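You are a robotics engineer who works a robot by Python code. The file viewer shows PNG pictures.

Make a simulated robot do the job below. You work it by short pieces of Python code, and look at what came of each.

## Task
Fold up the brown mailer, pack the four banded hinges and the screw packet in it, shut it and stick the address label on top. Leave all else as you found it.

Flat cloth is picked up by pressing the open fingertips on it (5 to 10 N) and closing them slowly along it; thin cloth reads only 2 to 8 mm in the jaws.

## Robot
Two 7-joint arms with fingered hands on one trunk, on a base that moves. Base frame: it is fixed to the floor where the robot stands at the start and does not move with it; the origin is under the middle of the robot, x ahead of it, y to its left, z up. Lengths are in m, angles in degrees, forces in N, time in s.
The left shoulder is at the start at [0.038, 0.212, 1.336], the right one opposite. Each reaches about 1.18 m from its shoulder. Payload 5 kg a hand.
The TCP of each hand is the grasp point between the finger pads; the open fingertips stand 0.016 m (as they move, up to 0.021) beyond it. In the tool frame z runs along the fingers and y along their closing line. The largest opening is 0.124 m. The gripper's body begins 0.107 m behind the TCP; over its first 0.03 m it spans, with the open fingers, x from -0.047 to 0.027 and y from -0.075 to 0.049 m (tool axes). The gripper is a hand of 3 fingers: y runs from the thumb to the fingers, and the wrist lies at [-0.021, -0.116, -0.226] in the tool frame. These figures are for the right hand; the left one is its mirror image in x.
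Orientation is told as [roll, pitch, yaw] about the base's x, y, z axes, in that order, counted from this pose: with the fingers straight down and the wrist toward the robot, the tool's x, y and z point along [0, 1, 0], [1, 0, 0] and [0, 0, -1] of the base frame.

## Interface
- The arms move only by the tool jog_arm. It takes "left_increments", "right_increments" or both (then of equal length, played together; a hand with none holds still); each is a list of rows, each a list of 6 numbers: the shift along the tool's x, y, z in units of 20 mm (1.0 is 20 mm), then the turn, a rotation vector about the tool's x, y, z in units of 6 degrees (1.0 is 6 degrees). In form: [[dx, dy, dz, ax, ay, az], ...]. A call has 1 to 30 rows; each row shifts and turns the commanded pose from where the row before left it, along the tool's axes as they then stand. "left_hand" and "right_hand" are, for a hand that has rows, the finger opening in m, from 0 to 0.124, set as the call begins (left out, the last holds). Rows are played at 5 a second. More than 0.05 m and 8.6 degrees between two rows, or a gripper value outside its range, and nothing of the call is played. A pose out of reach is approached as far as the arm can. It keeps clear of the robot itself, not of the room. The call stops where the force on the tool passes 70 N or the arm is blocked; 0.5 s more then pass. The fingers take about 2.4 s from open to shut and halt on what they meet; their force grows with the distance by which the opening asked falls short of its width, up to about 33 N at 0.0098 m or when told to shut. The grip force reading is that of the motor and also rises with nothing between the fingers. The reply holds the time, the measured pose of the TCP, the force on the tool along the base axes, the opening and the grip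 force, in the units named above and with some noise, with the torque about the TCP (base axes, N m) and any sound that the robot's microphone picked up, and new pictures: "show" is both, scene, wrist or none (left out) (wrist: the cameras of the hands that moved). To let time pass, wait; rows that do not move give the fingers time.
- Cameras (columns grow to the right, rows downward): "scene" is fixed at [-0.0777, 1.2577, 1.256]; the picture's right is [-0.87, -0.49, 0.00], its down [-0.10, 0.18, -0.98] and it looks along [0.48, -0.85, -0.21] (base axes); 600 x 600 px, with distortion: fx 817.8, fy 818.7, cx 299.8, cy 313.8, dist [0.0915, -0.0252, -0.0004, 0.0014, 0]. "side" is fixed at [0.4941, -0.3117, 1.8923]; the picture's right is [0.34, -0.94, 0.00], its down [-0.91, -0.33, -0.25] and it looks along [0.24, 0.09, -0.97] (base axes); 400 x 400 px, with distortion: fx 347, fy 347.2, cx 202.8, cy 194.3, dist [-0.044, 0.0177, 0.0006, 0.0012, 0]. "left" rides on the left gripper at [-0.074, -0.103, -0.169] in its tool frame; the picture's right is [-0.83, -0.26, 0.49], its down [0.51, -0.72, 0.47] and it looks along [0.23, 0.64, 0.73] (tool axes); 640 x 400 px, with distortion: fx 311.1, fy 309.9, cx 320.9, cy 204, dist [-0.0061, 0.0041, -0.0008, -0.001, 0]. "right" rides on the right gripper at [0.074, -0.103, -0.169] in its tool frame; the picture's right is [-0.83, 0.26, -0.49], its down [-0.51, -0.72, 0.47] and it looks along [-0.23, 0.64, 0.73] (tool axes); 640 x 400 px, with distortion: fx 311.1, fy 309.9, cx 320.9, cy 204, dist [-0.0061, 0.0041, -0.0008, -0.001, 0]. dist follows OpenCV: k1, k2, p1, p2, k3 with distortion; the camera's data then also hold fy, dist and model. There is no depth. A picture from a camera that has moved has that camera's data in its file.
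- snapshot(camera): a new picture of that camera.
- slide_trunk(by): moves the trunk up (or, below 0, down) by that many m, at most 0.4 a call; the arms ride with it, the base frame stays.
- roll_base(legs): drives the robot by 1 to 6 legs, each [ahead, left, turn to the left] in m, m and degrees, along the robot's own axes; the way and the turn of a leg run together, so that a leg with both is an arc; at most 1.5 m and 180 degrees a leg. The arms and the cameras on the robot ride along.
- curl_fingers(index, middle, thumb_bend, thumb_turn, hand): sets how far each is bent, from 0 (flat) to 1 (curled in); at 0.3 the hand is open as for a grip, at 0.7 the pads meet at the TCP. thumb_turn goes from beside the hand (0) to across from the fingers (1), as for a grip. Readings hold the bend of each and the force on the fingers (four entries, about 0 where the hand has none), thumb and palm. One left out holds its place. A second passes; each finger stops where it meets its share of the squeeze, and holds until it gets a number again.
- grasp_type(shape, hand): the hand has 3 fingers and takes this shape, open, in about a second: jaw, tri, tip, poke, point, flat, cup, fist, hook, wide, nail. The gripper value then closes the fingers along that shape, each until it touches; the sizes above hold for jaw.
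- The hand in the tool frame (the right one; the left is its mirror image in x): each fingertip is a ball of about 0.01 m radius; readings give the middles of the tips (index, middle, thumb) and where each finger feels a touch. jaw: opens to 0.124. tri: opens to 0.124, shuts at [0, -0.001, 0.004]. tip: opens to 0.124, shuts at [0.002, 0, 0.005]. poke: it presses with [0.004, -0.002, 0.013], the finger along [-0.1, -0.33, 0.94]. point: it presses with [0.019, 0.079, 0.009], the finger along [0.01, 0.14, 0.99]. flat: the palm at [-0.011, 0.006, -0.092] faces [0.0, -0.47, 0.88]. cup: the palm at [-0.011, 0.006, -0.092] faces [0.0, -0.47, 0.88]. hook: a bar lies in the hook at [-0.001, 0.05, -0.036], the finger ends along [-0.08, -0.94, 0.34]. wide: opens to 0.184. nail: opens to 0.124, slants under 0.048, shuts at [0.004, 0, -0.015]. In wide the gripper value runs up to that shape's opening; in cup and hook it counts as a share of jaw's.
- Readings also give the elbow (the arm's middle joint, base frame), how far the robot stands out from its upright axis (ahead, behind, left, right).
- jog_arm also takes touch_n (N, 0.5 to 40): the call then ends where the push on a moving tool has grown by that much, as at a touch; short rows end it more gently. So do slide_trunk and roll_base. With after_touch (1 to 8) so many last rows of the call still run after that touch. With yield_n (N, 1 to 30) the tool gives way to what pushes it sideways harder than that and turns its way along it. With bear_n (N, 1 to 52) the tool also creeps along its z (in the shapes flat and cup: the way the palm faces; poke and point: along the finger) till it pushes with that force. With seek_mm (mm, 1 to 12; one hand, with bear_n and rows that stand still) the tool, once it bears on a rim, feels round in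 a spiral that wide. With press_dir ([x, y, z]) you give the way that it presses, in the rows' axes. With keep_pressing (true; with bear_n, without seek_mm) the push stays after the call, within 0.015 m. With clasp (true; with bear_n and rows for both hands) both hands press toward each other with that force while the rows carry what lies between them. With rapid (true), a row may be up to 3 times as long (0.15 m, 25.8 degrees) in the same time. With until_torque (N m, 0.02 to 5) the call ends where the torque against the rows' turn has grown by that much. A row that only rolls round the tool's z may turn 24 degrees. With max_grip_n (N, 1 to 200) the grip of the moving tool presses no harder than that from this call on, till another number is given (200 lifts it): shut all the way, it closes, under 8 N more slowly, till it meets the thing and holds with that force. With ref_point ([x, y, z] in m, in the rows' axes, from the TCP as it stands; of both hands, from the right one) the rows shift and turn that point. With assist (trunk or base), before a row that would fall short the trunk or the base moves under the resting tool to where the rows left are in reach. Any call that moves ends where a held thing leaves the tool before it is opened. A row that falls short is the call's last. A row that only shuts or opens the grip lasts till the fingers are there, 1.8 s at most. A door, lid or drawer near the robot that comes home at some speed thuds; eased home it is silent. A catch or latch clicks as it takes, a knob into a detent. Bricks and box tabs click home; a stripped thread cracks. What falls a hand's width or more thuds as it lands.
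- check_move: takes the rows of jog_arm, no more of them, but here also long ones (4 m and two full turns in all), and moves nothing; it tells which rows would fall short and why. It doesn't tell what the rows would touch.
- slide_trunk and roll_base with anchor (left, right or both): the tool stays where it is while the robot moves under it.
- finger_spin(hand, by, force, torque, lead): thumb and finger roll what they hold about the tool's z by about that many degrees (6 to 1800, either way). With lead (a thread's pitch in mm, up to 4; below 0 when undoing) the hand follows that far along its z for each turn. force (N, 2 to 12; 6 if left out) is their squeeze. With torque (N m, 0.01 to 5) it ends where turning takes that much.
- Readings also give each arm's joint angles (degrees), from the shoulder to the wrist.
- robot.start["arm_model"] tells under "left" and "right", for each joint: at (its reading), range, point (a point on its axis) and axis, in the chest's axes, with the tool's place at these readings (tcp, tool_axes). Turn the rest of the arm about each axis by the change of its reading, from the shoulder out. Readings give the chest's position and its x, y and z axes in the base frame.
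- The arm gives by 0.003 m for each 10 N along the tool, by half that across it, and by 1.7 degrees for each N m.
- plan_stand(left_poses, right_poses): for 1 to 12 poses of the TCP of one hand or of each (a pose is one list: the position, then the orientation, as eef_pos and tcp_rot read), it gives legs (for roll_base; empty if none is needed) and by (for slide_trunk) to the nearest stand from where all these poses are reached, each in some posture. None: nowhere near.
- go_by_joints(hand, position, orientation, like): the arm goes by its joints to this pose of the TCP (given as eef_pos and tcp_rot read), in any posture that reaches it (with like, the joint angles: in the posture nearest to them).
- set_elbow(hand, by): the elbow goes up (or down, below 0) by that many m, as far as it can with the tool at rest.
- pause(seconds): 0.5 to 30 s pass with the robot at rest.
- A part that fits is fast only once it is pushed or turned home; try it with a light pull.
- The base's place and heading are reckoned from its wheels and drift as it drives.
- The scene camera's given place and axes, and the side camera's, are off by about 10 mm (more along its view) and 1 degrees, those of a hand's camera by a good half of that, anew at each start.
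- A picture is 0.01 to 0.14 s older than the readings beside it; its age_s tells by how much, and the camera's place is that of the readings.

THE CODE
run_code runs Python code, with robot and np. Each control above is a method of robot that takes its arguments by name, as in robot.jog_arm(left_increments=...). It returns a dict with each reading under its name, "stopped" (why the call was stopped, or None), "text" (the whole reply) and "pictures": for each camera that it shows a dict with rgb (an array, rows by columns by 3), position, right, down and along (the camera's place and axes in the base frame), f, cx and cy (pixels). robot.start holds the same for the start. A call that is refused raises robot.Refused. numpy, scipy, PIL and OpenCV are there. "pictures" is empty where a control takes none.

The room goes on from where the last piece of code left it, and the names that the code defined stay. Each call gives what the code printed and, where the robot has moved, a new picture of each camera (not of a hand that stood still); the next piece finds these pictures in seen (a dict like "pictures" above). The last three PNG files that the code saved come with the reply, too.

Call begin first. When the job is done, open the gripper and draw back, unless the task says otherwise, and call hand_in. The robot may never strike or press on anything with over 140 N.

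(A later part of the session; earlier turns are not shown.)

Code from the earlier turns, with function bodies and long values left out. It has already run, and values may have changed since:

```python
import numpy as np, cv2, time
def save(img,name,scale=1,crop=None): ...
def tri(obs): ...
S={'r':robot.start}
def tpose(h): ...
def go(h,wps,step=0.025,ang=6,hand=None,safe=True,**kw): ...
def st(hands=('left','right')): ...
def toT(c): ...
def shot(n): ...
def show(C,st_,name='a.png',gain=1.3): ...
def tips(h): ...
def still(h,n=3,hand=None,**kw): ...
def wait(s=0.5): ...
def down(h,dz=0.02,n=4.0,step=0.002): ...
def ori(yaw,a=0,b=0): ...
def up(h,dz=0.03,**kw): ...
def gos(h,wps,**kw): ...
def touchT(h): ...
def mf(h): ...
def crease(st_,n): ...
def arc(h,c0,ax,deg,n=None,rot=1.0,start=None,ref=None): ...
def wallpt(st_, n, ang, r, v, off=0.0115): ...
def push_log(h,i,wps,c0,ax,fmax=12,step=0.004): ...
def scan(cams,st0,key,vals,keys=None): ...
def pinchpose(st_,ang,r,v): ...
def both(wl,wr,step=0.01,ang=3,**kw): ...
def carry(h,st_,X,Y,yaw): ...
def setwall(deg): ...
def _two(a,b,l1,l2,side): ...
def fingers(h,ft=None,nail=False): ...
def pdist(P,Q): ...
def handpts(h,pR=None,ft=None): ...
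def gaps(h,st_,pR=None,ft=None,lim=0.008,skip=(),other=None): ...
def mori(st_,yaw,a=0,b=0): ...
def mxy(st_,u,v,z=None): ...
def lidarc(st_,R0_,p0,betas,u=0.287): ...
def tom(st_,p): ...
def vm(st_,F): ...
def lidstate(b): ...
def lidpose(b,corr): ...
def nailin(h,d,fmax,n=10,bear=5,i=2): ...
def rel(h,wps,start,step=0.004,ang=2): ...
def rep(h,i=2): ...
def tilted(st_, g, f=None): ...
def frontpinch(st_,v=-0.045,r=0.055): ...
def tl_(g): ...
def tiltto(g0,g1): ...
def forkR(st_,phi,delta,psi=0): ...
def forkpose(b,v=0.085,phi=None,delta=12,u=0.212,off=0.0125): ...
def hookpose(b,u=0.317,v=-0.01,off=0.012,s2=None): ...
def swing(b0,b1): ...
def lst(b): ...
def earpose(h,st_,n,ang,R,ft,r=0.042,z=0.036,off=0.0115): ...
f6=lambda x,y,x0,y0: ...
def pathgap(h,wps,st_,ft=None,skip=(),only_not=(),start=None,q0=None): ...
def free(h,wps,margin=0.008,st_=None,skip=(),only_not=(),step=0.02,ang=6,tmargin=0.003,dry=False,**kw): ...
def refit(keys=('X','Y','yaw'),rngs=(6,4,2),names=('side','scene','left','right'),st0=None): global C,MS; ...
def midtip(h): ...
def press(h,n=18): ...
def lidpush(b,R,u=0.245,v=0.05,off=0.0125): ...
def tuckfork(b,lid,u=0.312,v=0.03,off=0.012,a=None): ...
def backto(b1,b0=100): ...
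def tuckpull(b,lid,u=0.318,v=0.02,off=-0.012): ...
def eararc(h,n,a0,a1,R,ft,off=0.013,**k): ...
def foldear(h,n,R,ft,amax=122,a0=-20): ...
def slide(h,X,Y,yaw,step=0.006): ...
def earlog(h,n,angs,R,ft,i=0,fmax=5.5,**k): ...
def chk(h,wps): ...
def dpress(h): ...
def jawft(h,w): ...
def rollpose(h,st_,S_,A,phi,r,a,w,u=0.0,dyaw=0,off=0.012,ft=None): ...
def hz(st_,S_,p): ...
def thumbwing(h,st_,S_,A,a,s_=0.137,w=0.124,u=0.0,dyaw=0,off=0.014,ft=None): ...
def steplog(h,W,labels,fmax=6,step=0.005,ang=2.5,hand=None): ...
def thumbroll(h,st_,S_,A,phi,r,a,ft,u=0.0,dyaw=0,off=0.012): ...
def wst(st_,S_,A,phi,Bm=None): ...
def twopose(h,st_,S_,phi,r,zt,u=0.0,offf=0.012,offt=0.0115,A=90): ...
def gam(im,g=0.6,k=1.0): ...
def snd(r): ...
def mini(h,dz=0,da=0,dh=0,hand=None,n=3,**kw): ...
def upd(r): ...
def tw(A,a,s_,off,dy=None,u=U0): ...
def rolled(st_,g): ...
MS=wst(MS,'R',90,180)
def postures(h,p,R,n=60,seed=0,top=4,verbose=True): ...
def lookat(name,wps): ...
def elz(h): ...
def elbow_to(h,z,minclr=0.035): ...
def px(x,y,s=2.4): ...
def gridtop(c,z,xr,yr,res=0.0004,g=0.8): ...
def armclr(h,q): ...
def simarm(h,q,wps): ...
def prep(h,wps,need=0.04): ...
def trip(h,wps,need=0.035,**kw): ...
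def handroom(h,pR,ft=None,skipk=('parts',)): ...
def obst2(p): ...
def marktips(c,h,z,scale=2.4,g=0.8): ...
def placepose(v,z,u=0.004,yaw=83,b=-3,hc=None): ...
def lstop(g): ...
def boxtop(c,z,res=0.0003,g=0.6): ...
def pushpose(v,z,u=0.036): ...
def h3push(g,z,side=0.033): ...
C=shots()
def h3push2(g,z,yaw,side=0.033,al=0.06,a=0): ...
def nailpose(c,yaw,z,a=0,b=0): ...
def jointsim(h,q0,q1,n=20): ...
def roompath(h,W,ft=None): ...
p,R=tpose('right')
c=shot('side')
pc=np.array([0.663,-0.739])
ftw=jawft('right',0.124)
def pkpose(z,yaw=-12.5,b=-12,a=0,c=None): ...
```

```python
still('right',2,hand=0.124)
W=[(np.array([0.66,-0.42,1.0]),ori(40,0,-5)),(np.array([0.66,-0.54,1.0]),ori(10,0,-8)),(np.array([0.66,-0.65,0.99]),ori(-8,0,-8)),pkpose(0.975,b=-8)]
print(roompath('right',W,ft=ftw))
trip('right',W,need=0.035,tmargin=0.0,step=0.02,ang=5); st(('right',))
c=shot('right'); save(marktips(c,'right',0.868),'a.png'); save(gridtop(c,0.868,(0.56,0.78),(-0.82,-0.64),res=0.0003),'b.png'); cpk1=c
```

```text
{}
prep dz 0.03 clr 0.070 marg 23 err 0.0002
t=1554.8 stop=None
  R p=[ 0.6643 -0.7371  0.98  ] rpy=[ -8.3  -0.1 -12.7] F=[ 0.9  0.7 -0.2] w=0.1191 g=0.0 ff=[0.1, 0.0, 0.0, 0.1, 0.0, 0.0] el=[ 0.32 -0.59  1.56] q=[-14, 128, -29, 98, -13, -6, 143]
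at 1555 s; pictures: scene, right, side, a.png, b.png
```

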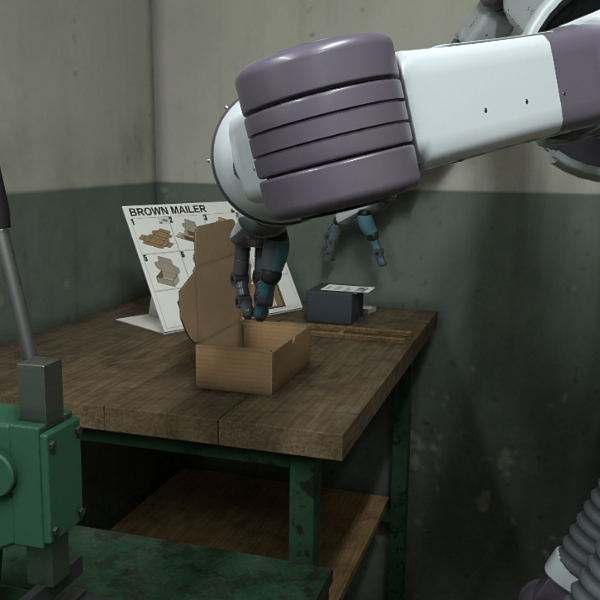

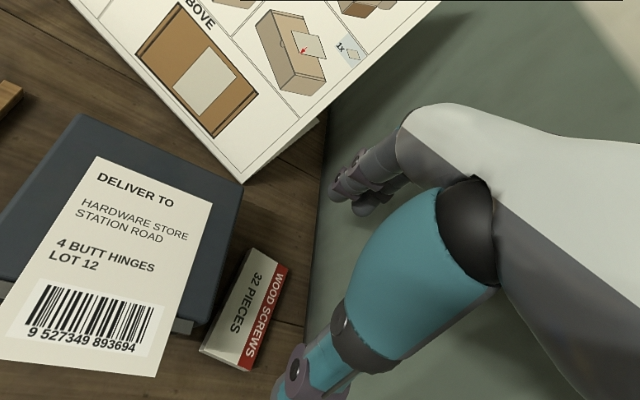

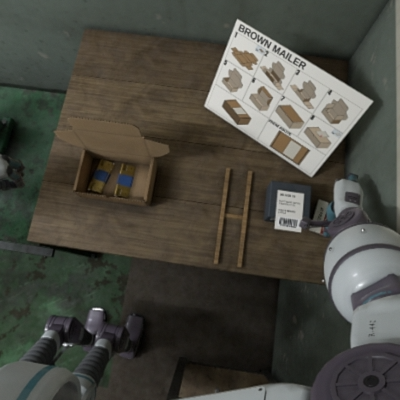

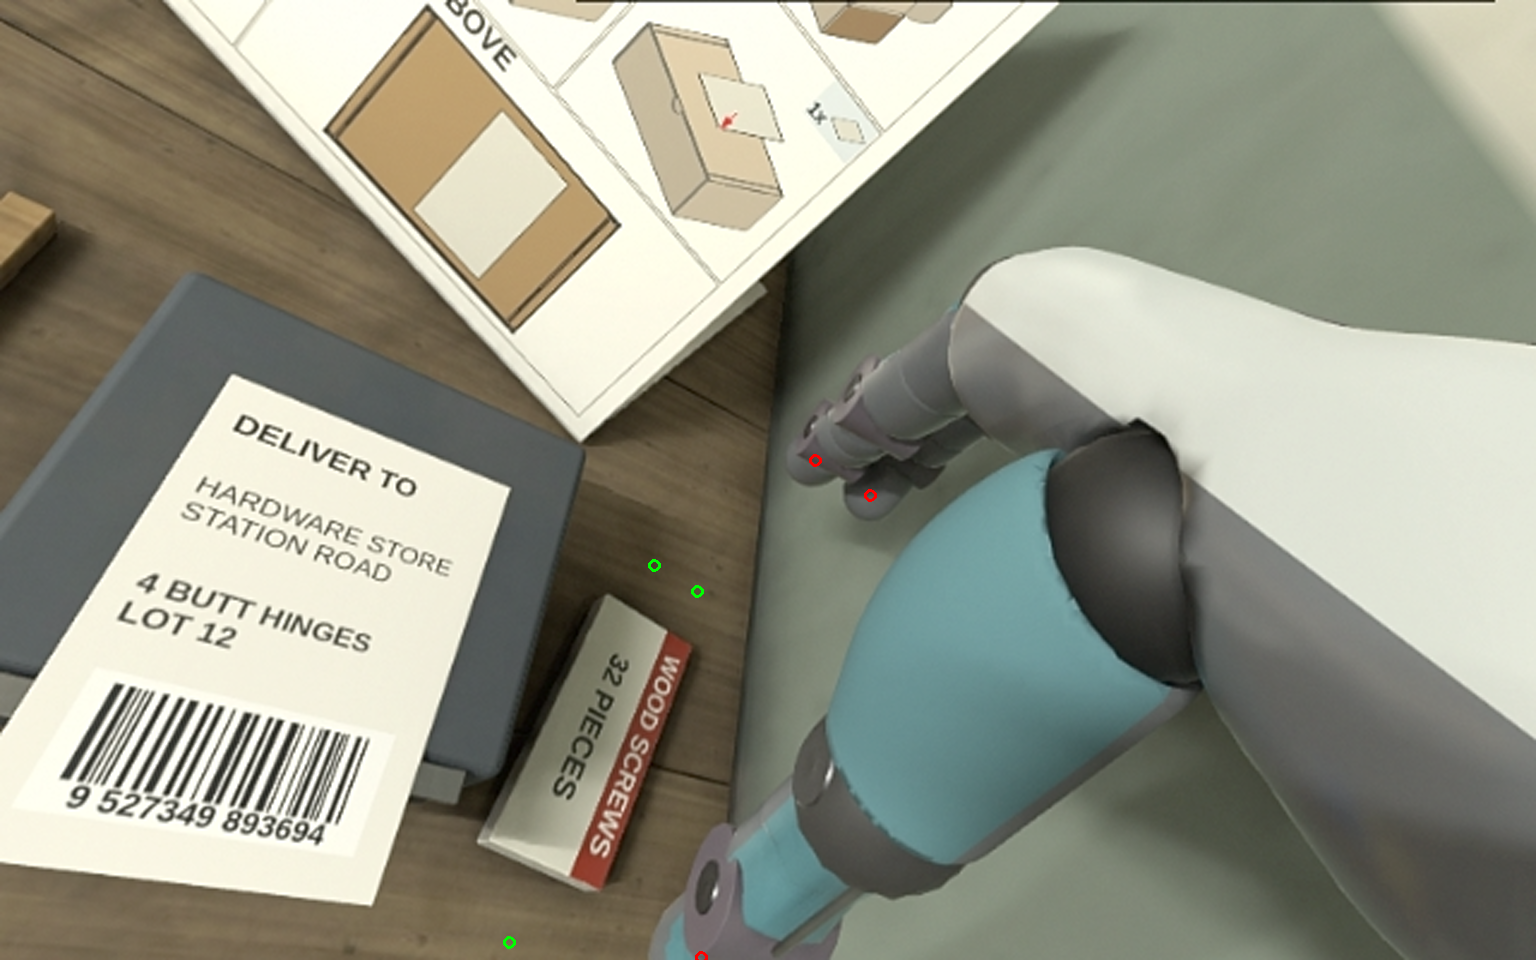

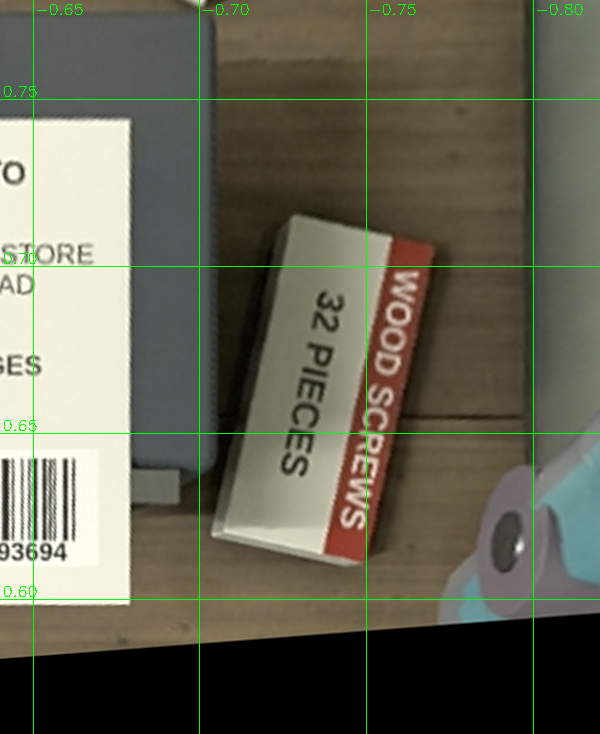

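```python
pc=np.array([0.6638,-0.739])
W=[pkpose(0.93,b=-7),pkpose(0.895,b=-7)]
print(roompath('right',W+[pkpose(0.865,b=-7)]),simarm('right',S['r']['right_joint angles'],W+[pkpose(0.865,b=-7)]))
r=go('right',W,step=0.008,safe=False,touch_n=3); st(('right',))
c=shot('right'); save(marktips(c,'right',0.866),'a.png')
def pts(c,L,s=2.4): return [px(x,y,s) for x,y in L]
```

```text
{'disp': ('thb1', 16)} (np.float64(0.04811982791123866), np.float64(1.454800635227114e-05), np.float64(21.084794839753343), array([-29.1108, 119.268 , -16.8013,  92.3064, -15.573 ,  -9.6503, 140.7995]))
t=1558.6 stop=None
  R p=[ 0.6649 -0.7354  0.8982] rpy=[ -7.    0.2 -12.2] F=[ 0.9  0.7 -0.2] w=0.1191 g=0.1 ff=[0.1, 0.0, 0.0, 0.0, 0.0, 0.1] el=[ 0.32 -0.62  1.49] q=[-22, 122, -22, 95, -15, -8, 141]
at 1559 s; pictures: scene, right, side, a.png
```

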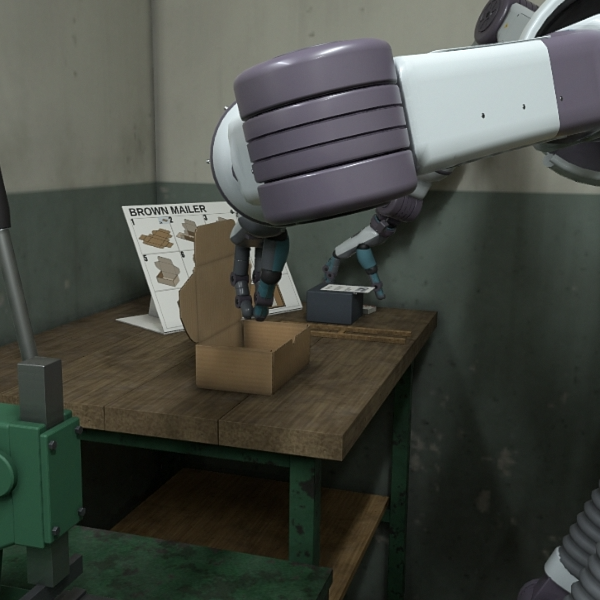

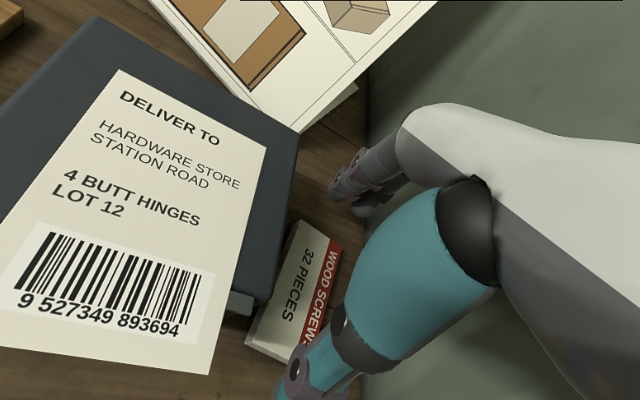

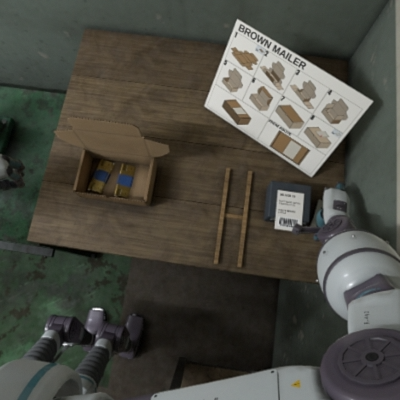

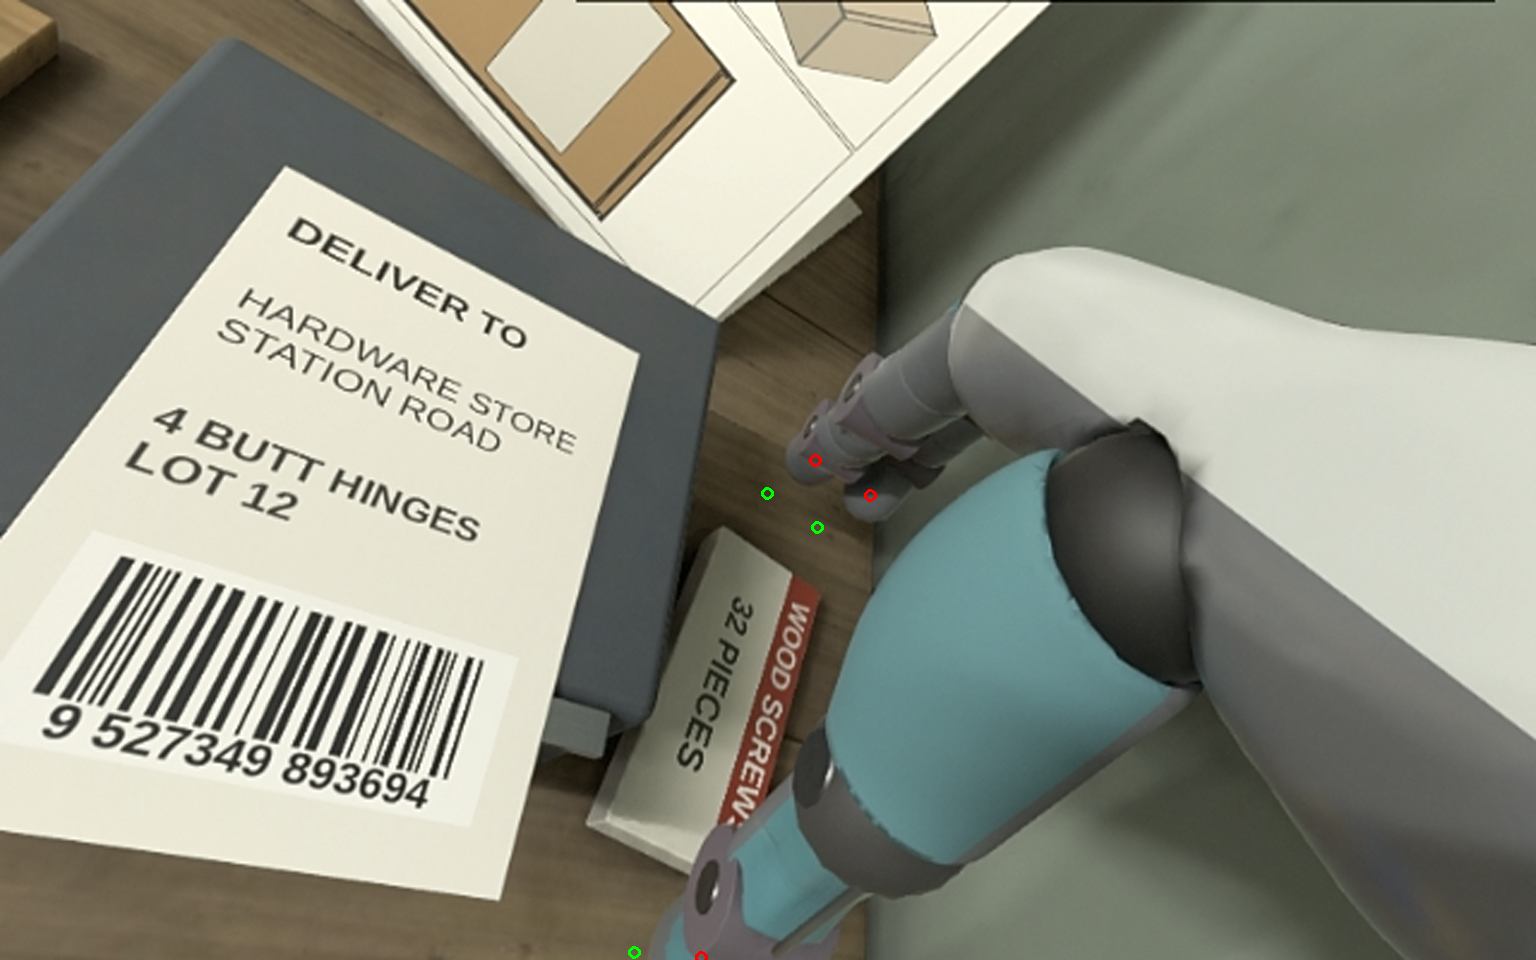

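```python
cpk2=c
for nm,a,b in [('lab BL',(232,375),(285,166)),('lab BR',(511,487),(641,354)),('lab FR',(373,905),(500,899)),('pk BL',(608,595),(723,527)),('pk BR',(692,647),(821,593)),('pk FL',(488,841),(604,818)),('pk FLb',(478,843),(586,824)),('bar',(465,770),(610,712)),('bar2',(458,803),(603,757))]:
    print(nm,tri([(cpk1,px(*a)),(cpk2,px(*b))]))
r=go('right',[pkpose(0.873,b=-7)],step=0.004,safe=False,touch_n=3)
r=down('right',0.012,2.5); print(tips('right'))
c=shot('right'); save(marktips(c,'right',0.866),'a.png')
```

```text
lab BL (array([ 0.7096, -0.5908,  0.9275]), [array([-0.4, -0.1]), array([0.5, 0.2])])
lab BR (array([ 0.7111, -0.6663,  0.926 ]), [array([-0.2, -0.1]), array([0.2, 0.2])])
lab FR (array([ 0.5975, -0.6673,  0.9224]), [array([ 0.1, -0.5]), array([-0. ,  0.7])])
pk BL (array([ 0.7191, -0.7313,  0.8601]), [array([-0.3, -0.3]), array([0.3, 0.4])])
pk BR (array([ 0.7084, -0.7733,  0.8625]), [array([-0.2, -0.3]), array([0.2, 0.4])])
pk FL (array([ 0.6216, -0.7091,  0.8604]), [array([-0.1, -0.8]), array([0.2, 1.1])])
pk FLb (array([ 0.622 , -0.7111,  0.8444]), [array([-0.1, -0.5]), array([0.1, 0.6])])
bar (array([ 0.6294, -0.678 ,  0.9242]), [array([-0.1, -0.3]), array([0.2, 0.4])])
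bar2 (array([ 0.6217, -0.6791,  0.9228]), [array([-0.1, -0.3]), array([0.2, 0.5])])
NO TOUCH tips z [0.8609 0.8626 0.8639] F [-0.2903 -0.2544 -0.34  ] [0.1, 0.0, 0.0, 0.0, 0.0, 0.0]
[[ 0.7338 -0.7453  0.8609]
 [ 0.7294 -0.7684  0.8626]
 [ 0.5913 -0.7217  0.8639]]
at 1563 s; pictures: scene, right, side, a.png
```

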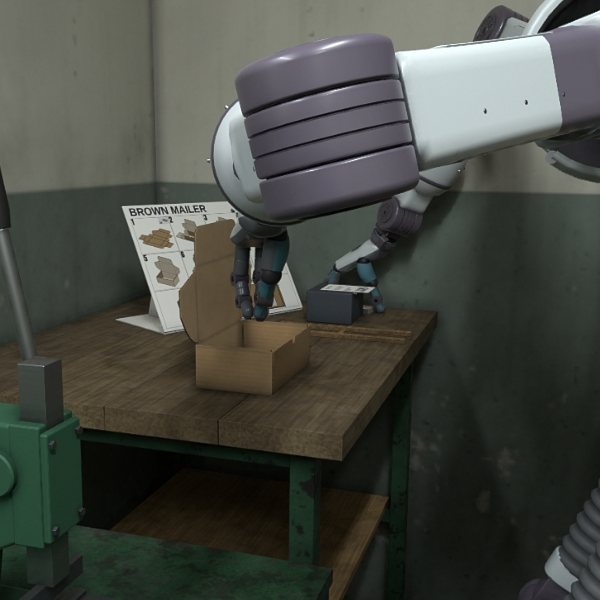

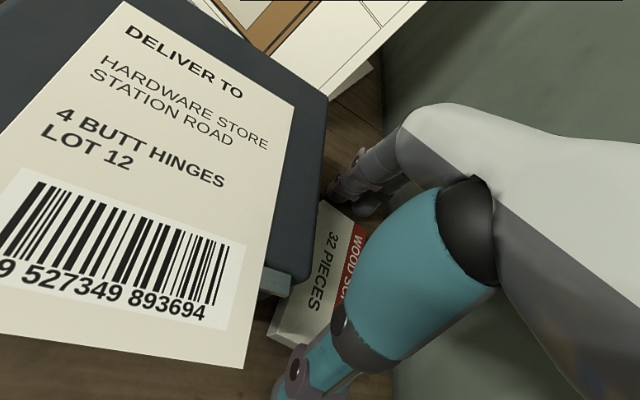

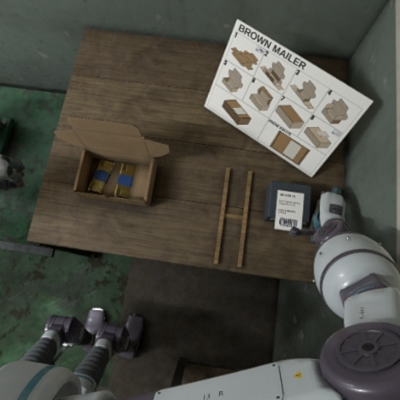

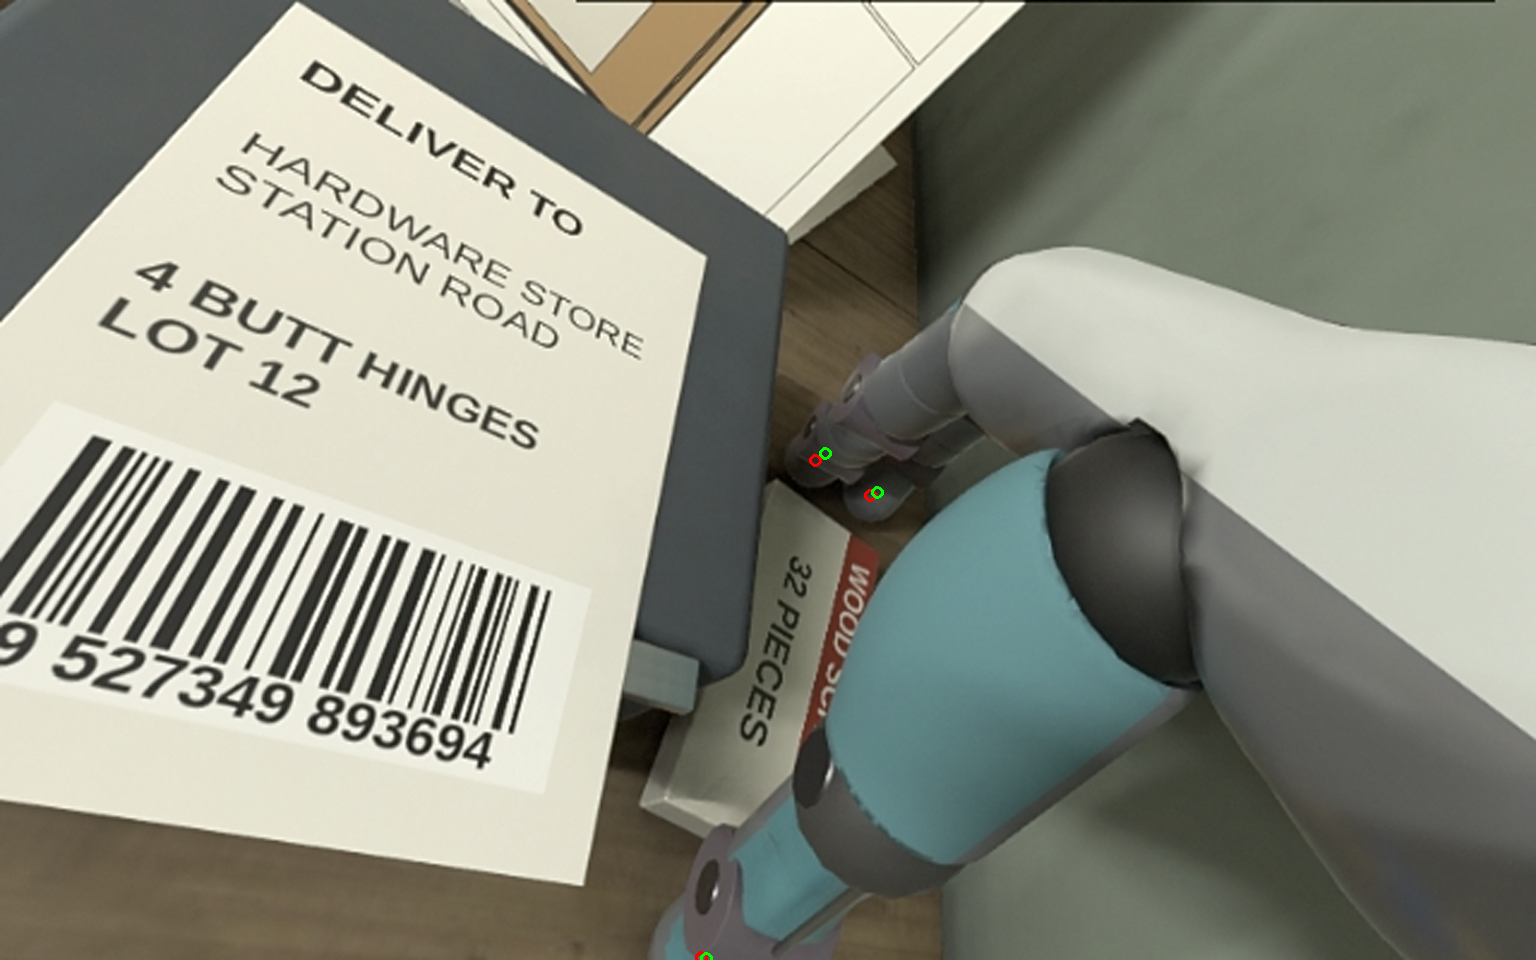

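```python
r=down('right',0.005,2.0); print(tips('right'))
p,R=tpose('right'); r=go('right',[(p+[0.001,0,0.001],R)],step=0.003,safe=False)
still('right',7,hand=0.0,max_grip_n=12); st(('right',)); print(tips('right'))
p,R=tpose('right'); r=go('right',[(p+[0,0,0.012],R)],step=0.003,safe=False); wait(0.6); st(('right',))
c=shot('right'); save(marktips(c,'right',0.866),'a.png')
```

```text
touched tips z [0.8604 0.8621 0.8634] F [-0.1387 -0.2156 -0.03  ] [0.3, 0.1, 0.0, 0.1, 0.0, 0.1]
[[ 0.7339 -0.7453  0.8604]
 [ 0.7295 -0.7683  0.8621]
 [ 0.5915 -0.7214  0.8634]]
t=1566.7 stop=None
  R p=[ 0.6644 -0.7367  0.8662] rpy=[ -7.1  -0.2 -12.7] F=[ 0.4 -0.1  0.9] w=0.0928 g=12.0 ff=[9.3, 4.8, 0.0, 0.1, 12.0, 0.0] el=[ 0.32 -0.63  1.47] q=[-29, 119, -16, 92, -16, -10, 141]
  extra: {'right_touch': [[0.0089, 0.0545, 0.0069], [-0.0161, 0.0521, 0.0042], [-0.0001, -0.0475, 0.0027]]}
[[ 0.7243 -0.7423  0.8606]
 [ 0.7193 -0.7657  0.8643]
 [ 0.6099 -0.7247  0.8629]]
t=1568.4 stop=None
  R p=[ 0.6657 -0.7377  0.8766] rpy=[ -7.    0.  -12.7] F=[-0.1 -0.3 -1. ] w=0.0927 g=12.2 ff=[7.7, 4.4, 0.1, 0.1, 12.4, 0.0] el=[ 0.33 -0.63  1.48] q=[-27, 120, -18, 93, -15, -9, 141]
  extra: {'right_touch': [[0.0079, 0.0518, 0.0044], [-0.0165, 0.0522, 0.0048], [-0.0006, -0.0477, 0.0025]]}
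at 1568 s; pictures: scene, right, side, a.png
```

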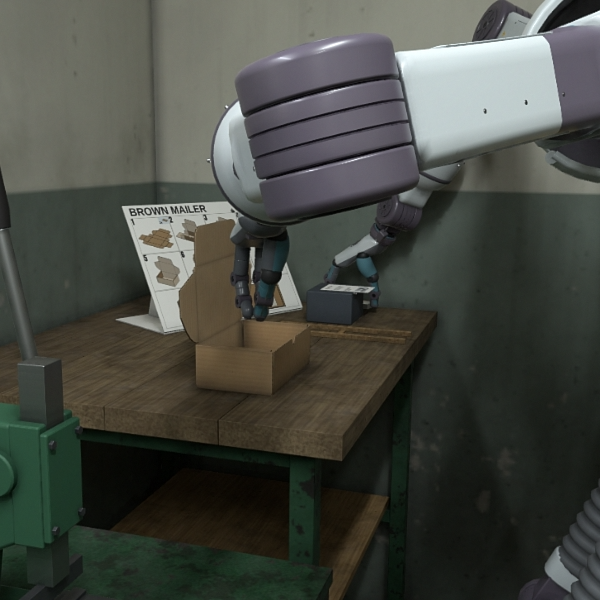

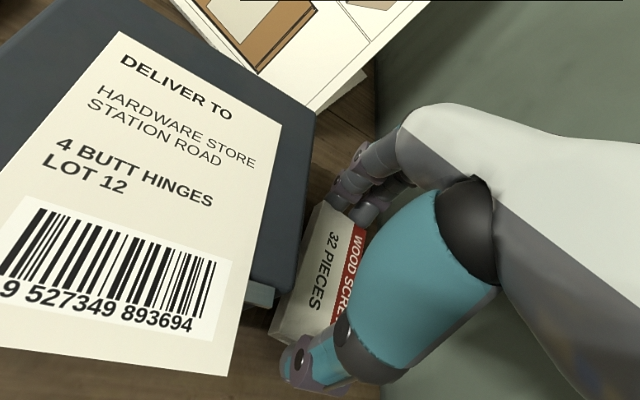

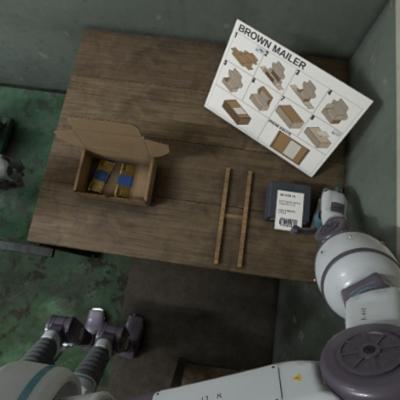

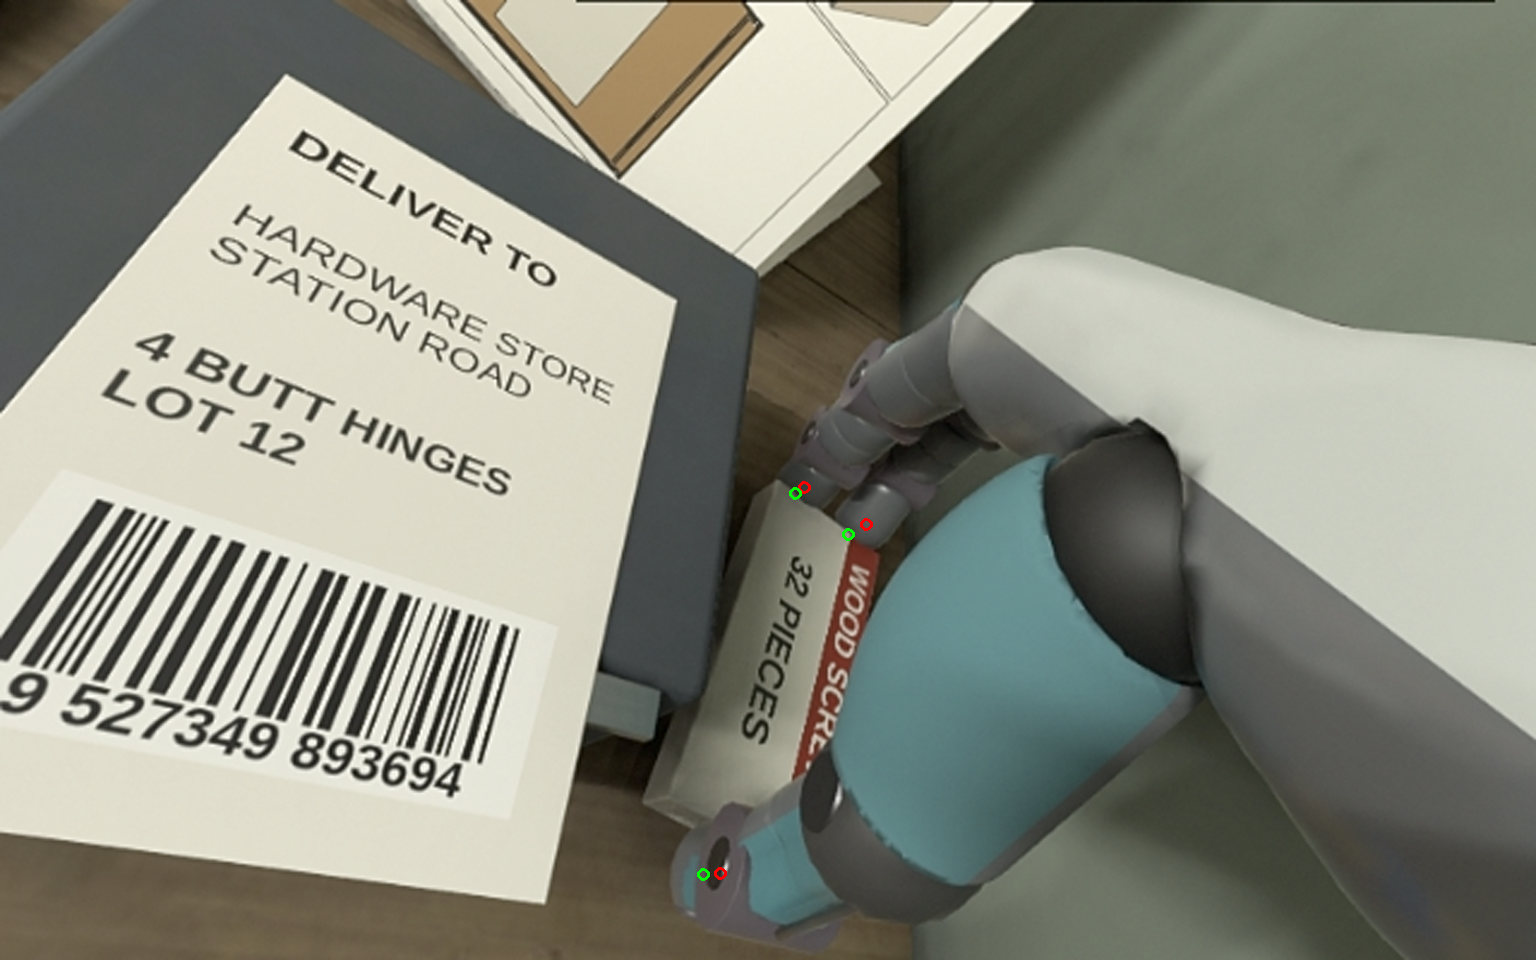

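```python
p,R=tpose('right'); HC=R.T@(np.array([0.665,-0.7395,0.858])-np.array([0.6644,-0.7367,0.8662])); HC[1]=0.002; print(HC)
r=go('right',[(p+[0,0,0.095],R)],step=0.01,safe=False,touch_n=4); st(('right',))
for v in (-0.004,0.002,0.008):
  for a in (0,):
    for z in (0.05,0.027):
        pR=placepose(v,z,u=0.012,yaw=88,b=-7); print(v,z,gaps('right',MS,pR,lim=0.012),gaps('right',MS,pR,ft=np.array(S['r']['right_fingertips'])+[[0,0.005,0],[0,0.005,0],[0,-0.005,0]],lim=0.012))
W=[(np.array([0.66,-0.64,0.985]),ori(-6,0,-7)),(np.array([0.66,-0.53,0.985]),ori(12,0,-7)),(np.array([0.66,-0.42,0.985]),ori(40,0,-7)),(np.array([0.66,-0.30,0.985]),ori(70,0,-7)),placepose(0.002,0.115,u=0.012,yaw=88,b=-7)]
trip('right',W,need=0.035,tmargin=0.0,step=0.016,ang=4); st(('right',))
c=shot('right'); save(marktips(c,'right',0.878),'a.png')
```

```text
[-0.0016  0.002   0.0085]
t=1572.7 stop=None
  R p=[ 0.6639 -0.7385  0.9721] rpy=[ -7.    0.  -12.6] F=[ 0.3  0.6 -0.8] w=0.0927 g=11.8 ff=[7.8, 4.6, 0.0, 0.0, 12.3, 0.0] el=[ 0.31 -0.6   1.55] q=[-14, 126, -28, 97, -11, -4, 140]
  extra: {'right_touch': [[0.008, 0.0515, 0.0043], [-0.0166, 0.0523, 0.0052], [0.0002, -0.048, 0.003]]}
-0.004 0.05 {} {}
-0.004 0.027 {} {}
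0.002 0.05 {} {}
0.002 0.027 {} {}
0.008 0.05 {} {'innerL': ('idx2', 11)}
0.008 0.027 {'stripL': ('mid1', 11), 'innerL': ('mid1', 10)} {'stripL': ('mid1', 10), 'innerL': ('mid1', 9)}
prep dz -0.06 clr 0.078 marg 11 err 0.0000
t=1585.3 stop=None
  R p=[ 0.6968 -0.1082  0.9759] rpy=[-7.2  0.1 87.8] F=[-1.   0.2 -0.9] w=0.0918 g=12.5 ff=[7.7, 4.5, 0.0, 0.0, 12.2, 0.0] el=[ 0.49 -0.52  1.45] q=[-49, 136, 41, 115, -56, 21, 126]
  extra: {'right_touch': [[0.0074, 0.0528, 0.0049], [-0.0157, 0.0522, 0.0045], [0.0008, -0.0476, 0.0029]]}
at 1585 s; pictures: scene, right, side, a.png
```

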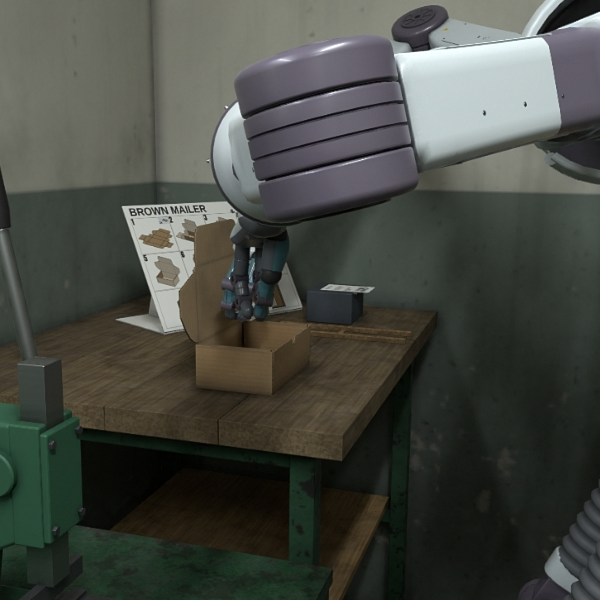

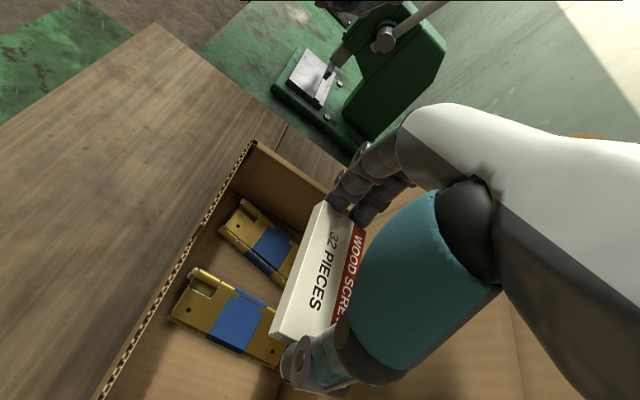

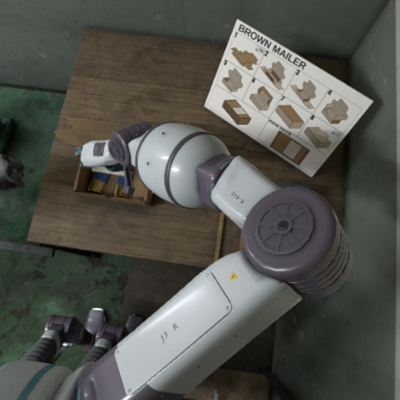

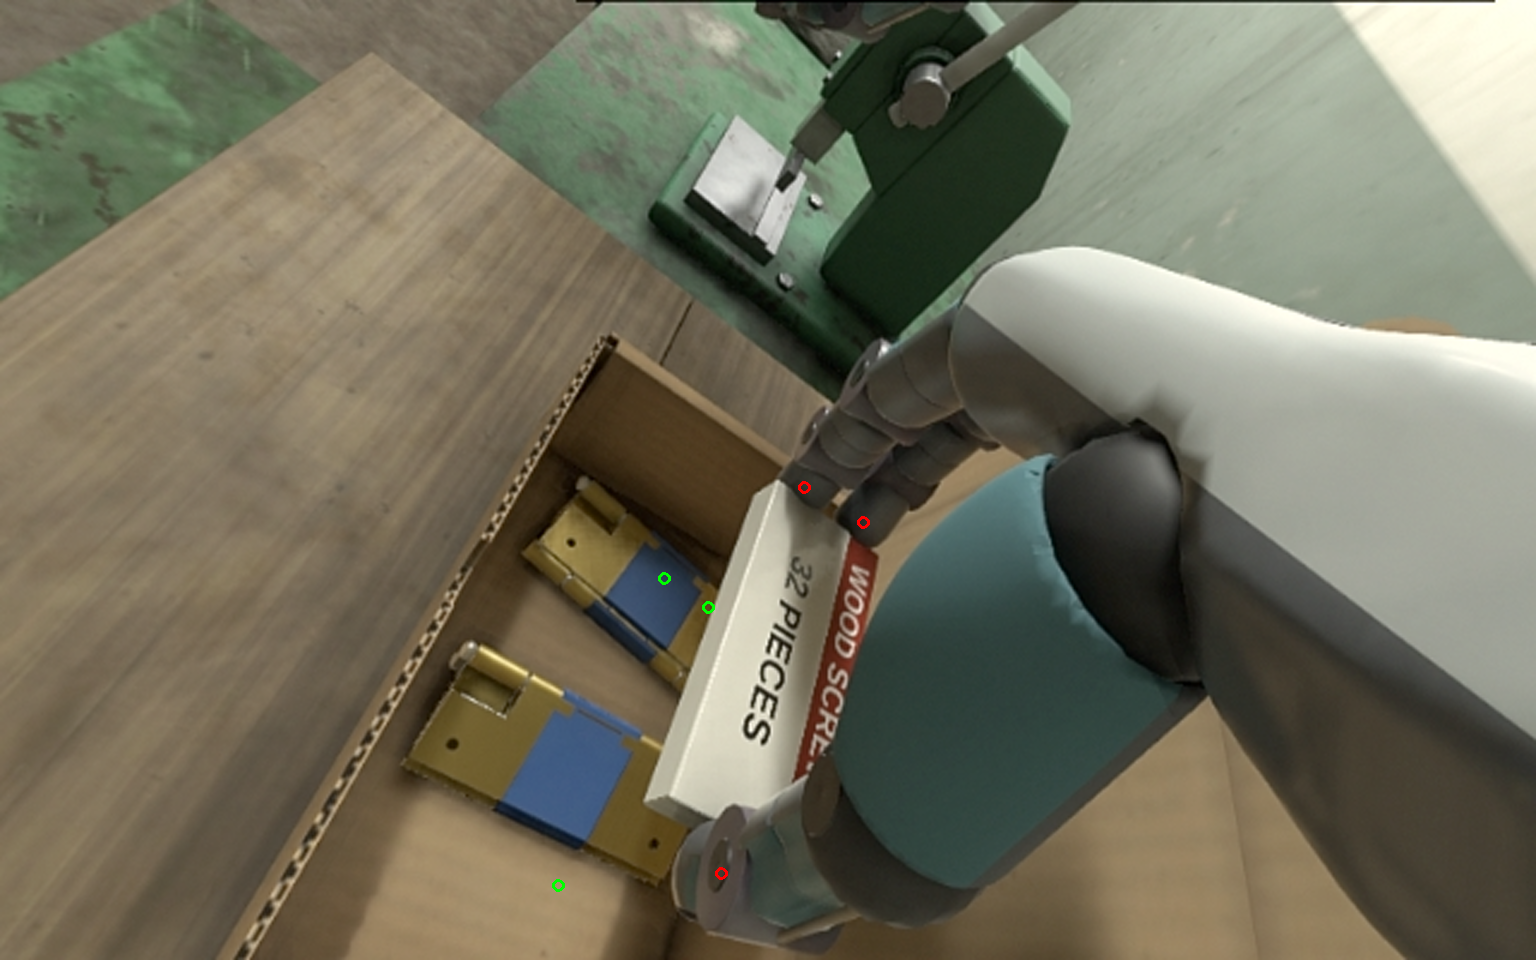

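```python
free('right',[placepose(0.003,0.06,u=0.014,yaw=88,b=-7)],margin=0.004,step=0.008,touch_n=3)
r=go('right',[placepose(0.003,0.036,u=0.014,yaw=88,b=-7)],step=0.004,touch_n=2.5)
r=down('right',0.016,2.5); st(('right',)); print(np.round([tom(MS,t) for t in tips('right')],4))
c=shot('right'); save(marktips(c,'right',0.878),'a.png')
```

```text
touched tips z [0.879  0.8835 0.8817] F [ 0.1128 -0.1881  0.32  ] [8.1, 4.1, 0.0, 0.0, 12.2, 0.0]
t=1592.7 stop=None
  R p=[ 0.6987 -0.1056  0.8853] rpy=[-6.6 -0.3 87.8] F=[ 0.1 -0.2  0.3] w=0.0915 g=12.3 ff=[8.1, 4.1, 0.0, 0.0, 12.2, 0.0] el=[ 0.51 -0.51  1.39] q=[-59, 138, 42, 110, -58, 16, 123]
  extra: {'right_touch': [[0.0081, 0.0508, 0.0052], [-0.0162, 0.0515, 0.004], [0.001, -0.0499, 0.0033]]}
[[ 0.0059  0.0597  0.027 ]
 [ 0.0277  0.0603  0.0315]
 [ 0.0076 -0.0551  0.0297]]
at 1593 s; pictures: scene, right, side, a.png
```

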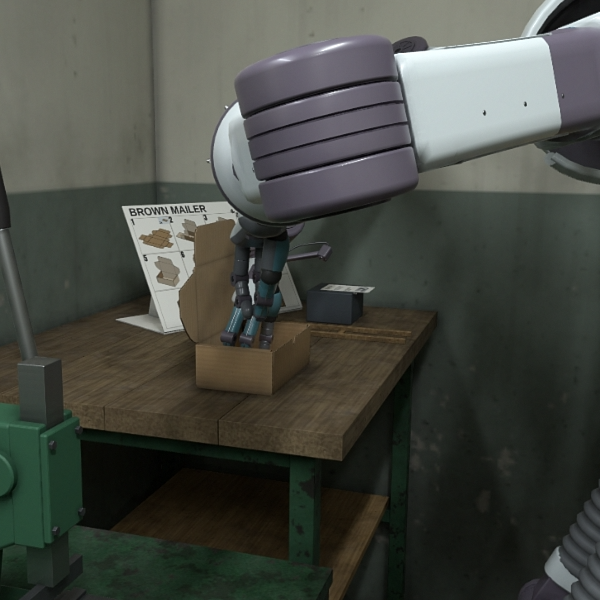

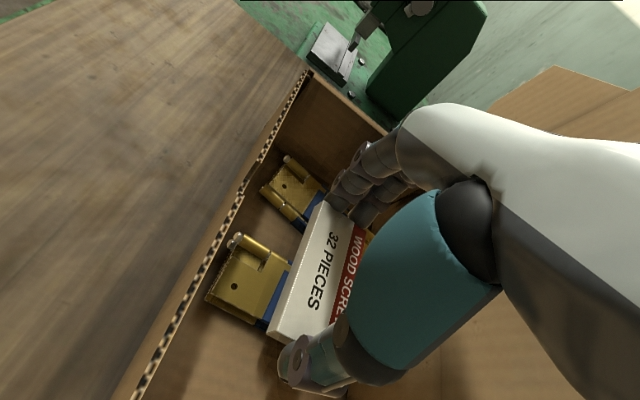

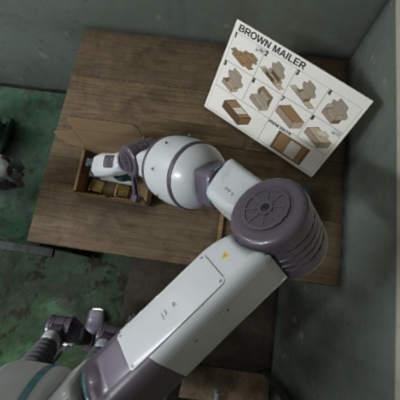

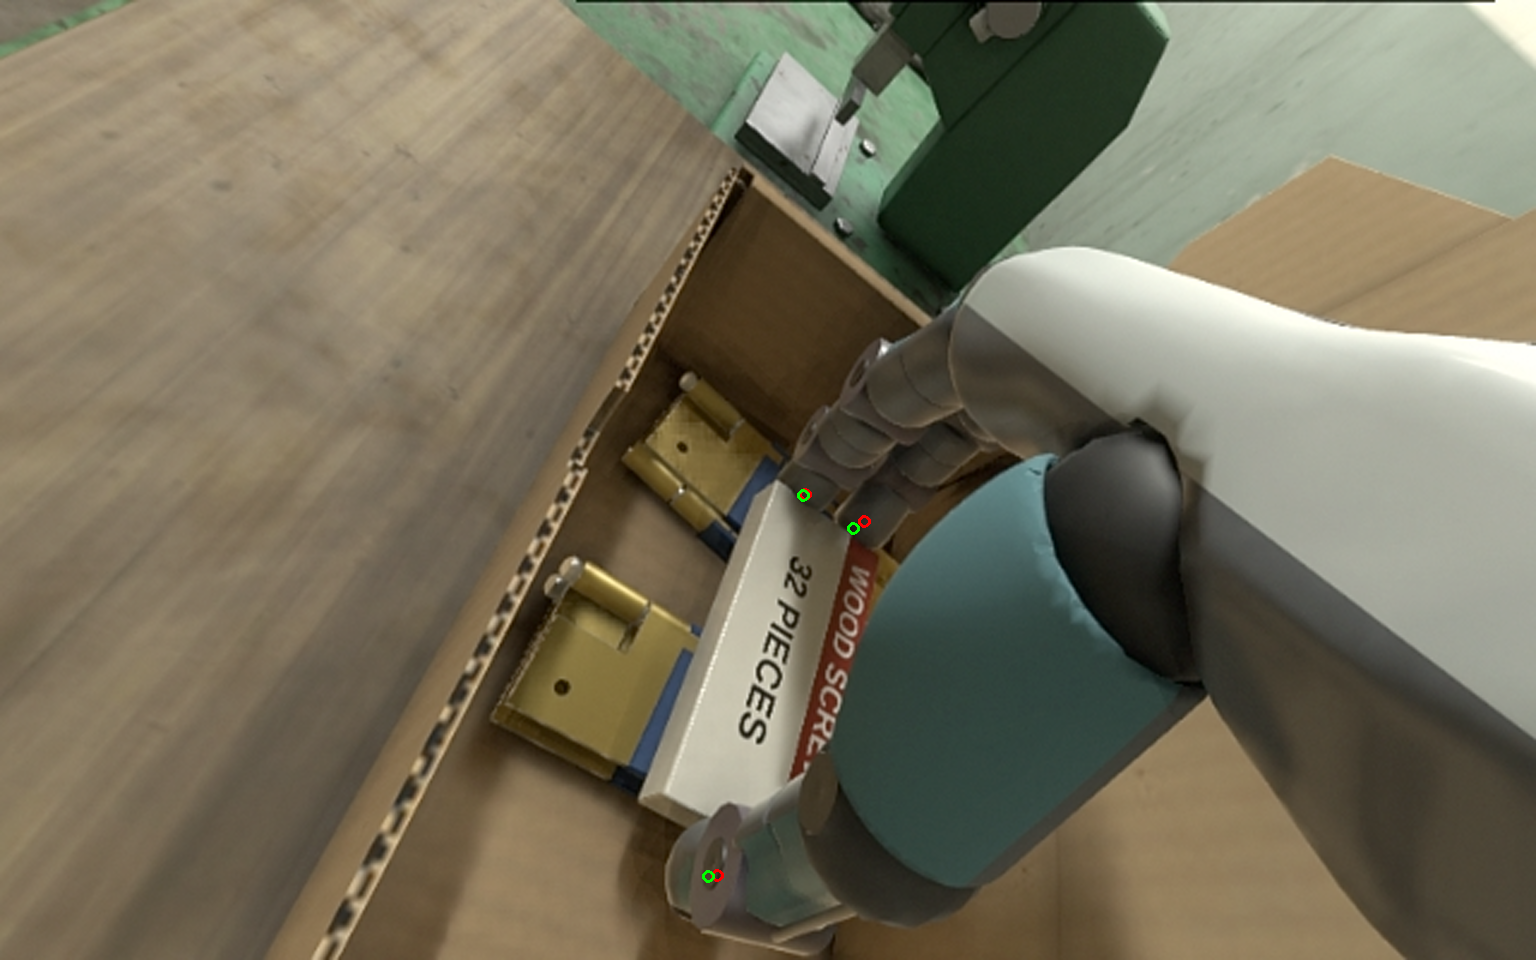

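```python
p,R=tpose('right'); r=go('right',[(p+[0,0,0.0015],R)],step=0.003,safe=False)
still('right',6,hand=0.105); st(('right',)); print(gaps('right',MS,lim=0.012))
p,R=tpose('right'); r=go('right',[(p+[0,0,0.02],R)],step=0.005,safe=False)
free('right',[(p+[0,0,0.10],R)],margin=0.002,step=0.012)
trip('right',[(np.array([0.64,-0.22,0.99]),ori(80,0,-7))],tmargin=-0.01,step=0.02,ang=5)
still('right',12,hand=0.0,max_grip_n=8)
refit(('X','Y','yaw','lid','tuck','dustR','dustL','back','front'),rngs=(4,3,2)); show(C,MS); save(boxtop(C['right'],0.02),'b.png'); st()
```

```text
t=1595.3 stop=None
  R p=[ 0.6999 -0.1055  0.8866] rpy=[-6.5 -0.3 87.8] F=[ 0. -0. -0.] w=0.1019 g=0.1 ff=[0.0, 0.0, 0.0, 0.1, 0.0, 0.1] el=[ 0.51 -0.51  1.4 ] q=[-59, 138, 42, 110, -58, 16, 123]
{}
fit {'X': 0.6877, 'Y': -0.106, 'yaw': -0.0, 'lid': -5.9, 'tuck': 5.2, 'dustR': -0.9, 'dustL': 0.0, 'back': 90.8, 'front': 88.3} n [411, 362, 363, 322] med 0.46
t=1606.2 stop=None
  L p=[0.6013 0.1206 1.0201] rpy=[  0.   -5.1 -49.8] F=[-0.1 -0.   0. ] w=0.0001 g=7.9 ff=[0.0, 0.0, 0.1, 0.0, 0.0, 0.0] el=[0.36 0.64 1.27] q=[88, 66, -86, 138, 57, -49, 30]
  R p=[ 0.6396 -0.2166  0.9891] rpy=[-6.6 -0.1 80.2] F=[ 0.   0.  -0.1] w=0.0004 g=8.7 ff=[0.0, 0.0, 0.1, 0.1, 0.0, 0.1] el=[ 0.37 -0.61  1.46] q=[-37, 120, 29, 123, -62, 22, 129]
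at 1606 s; pictures: scene, right, side, a.png, b.png
```

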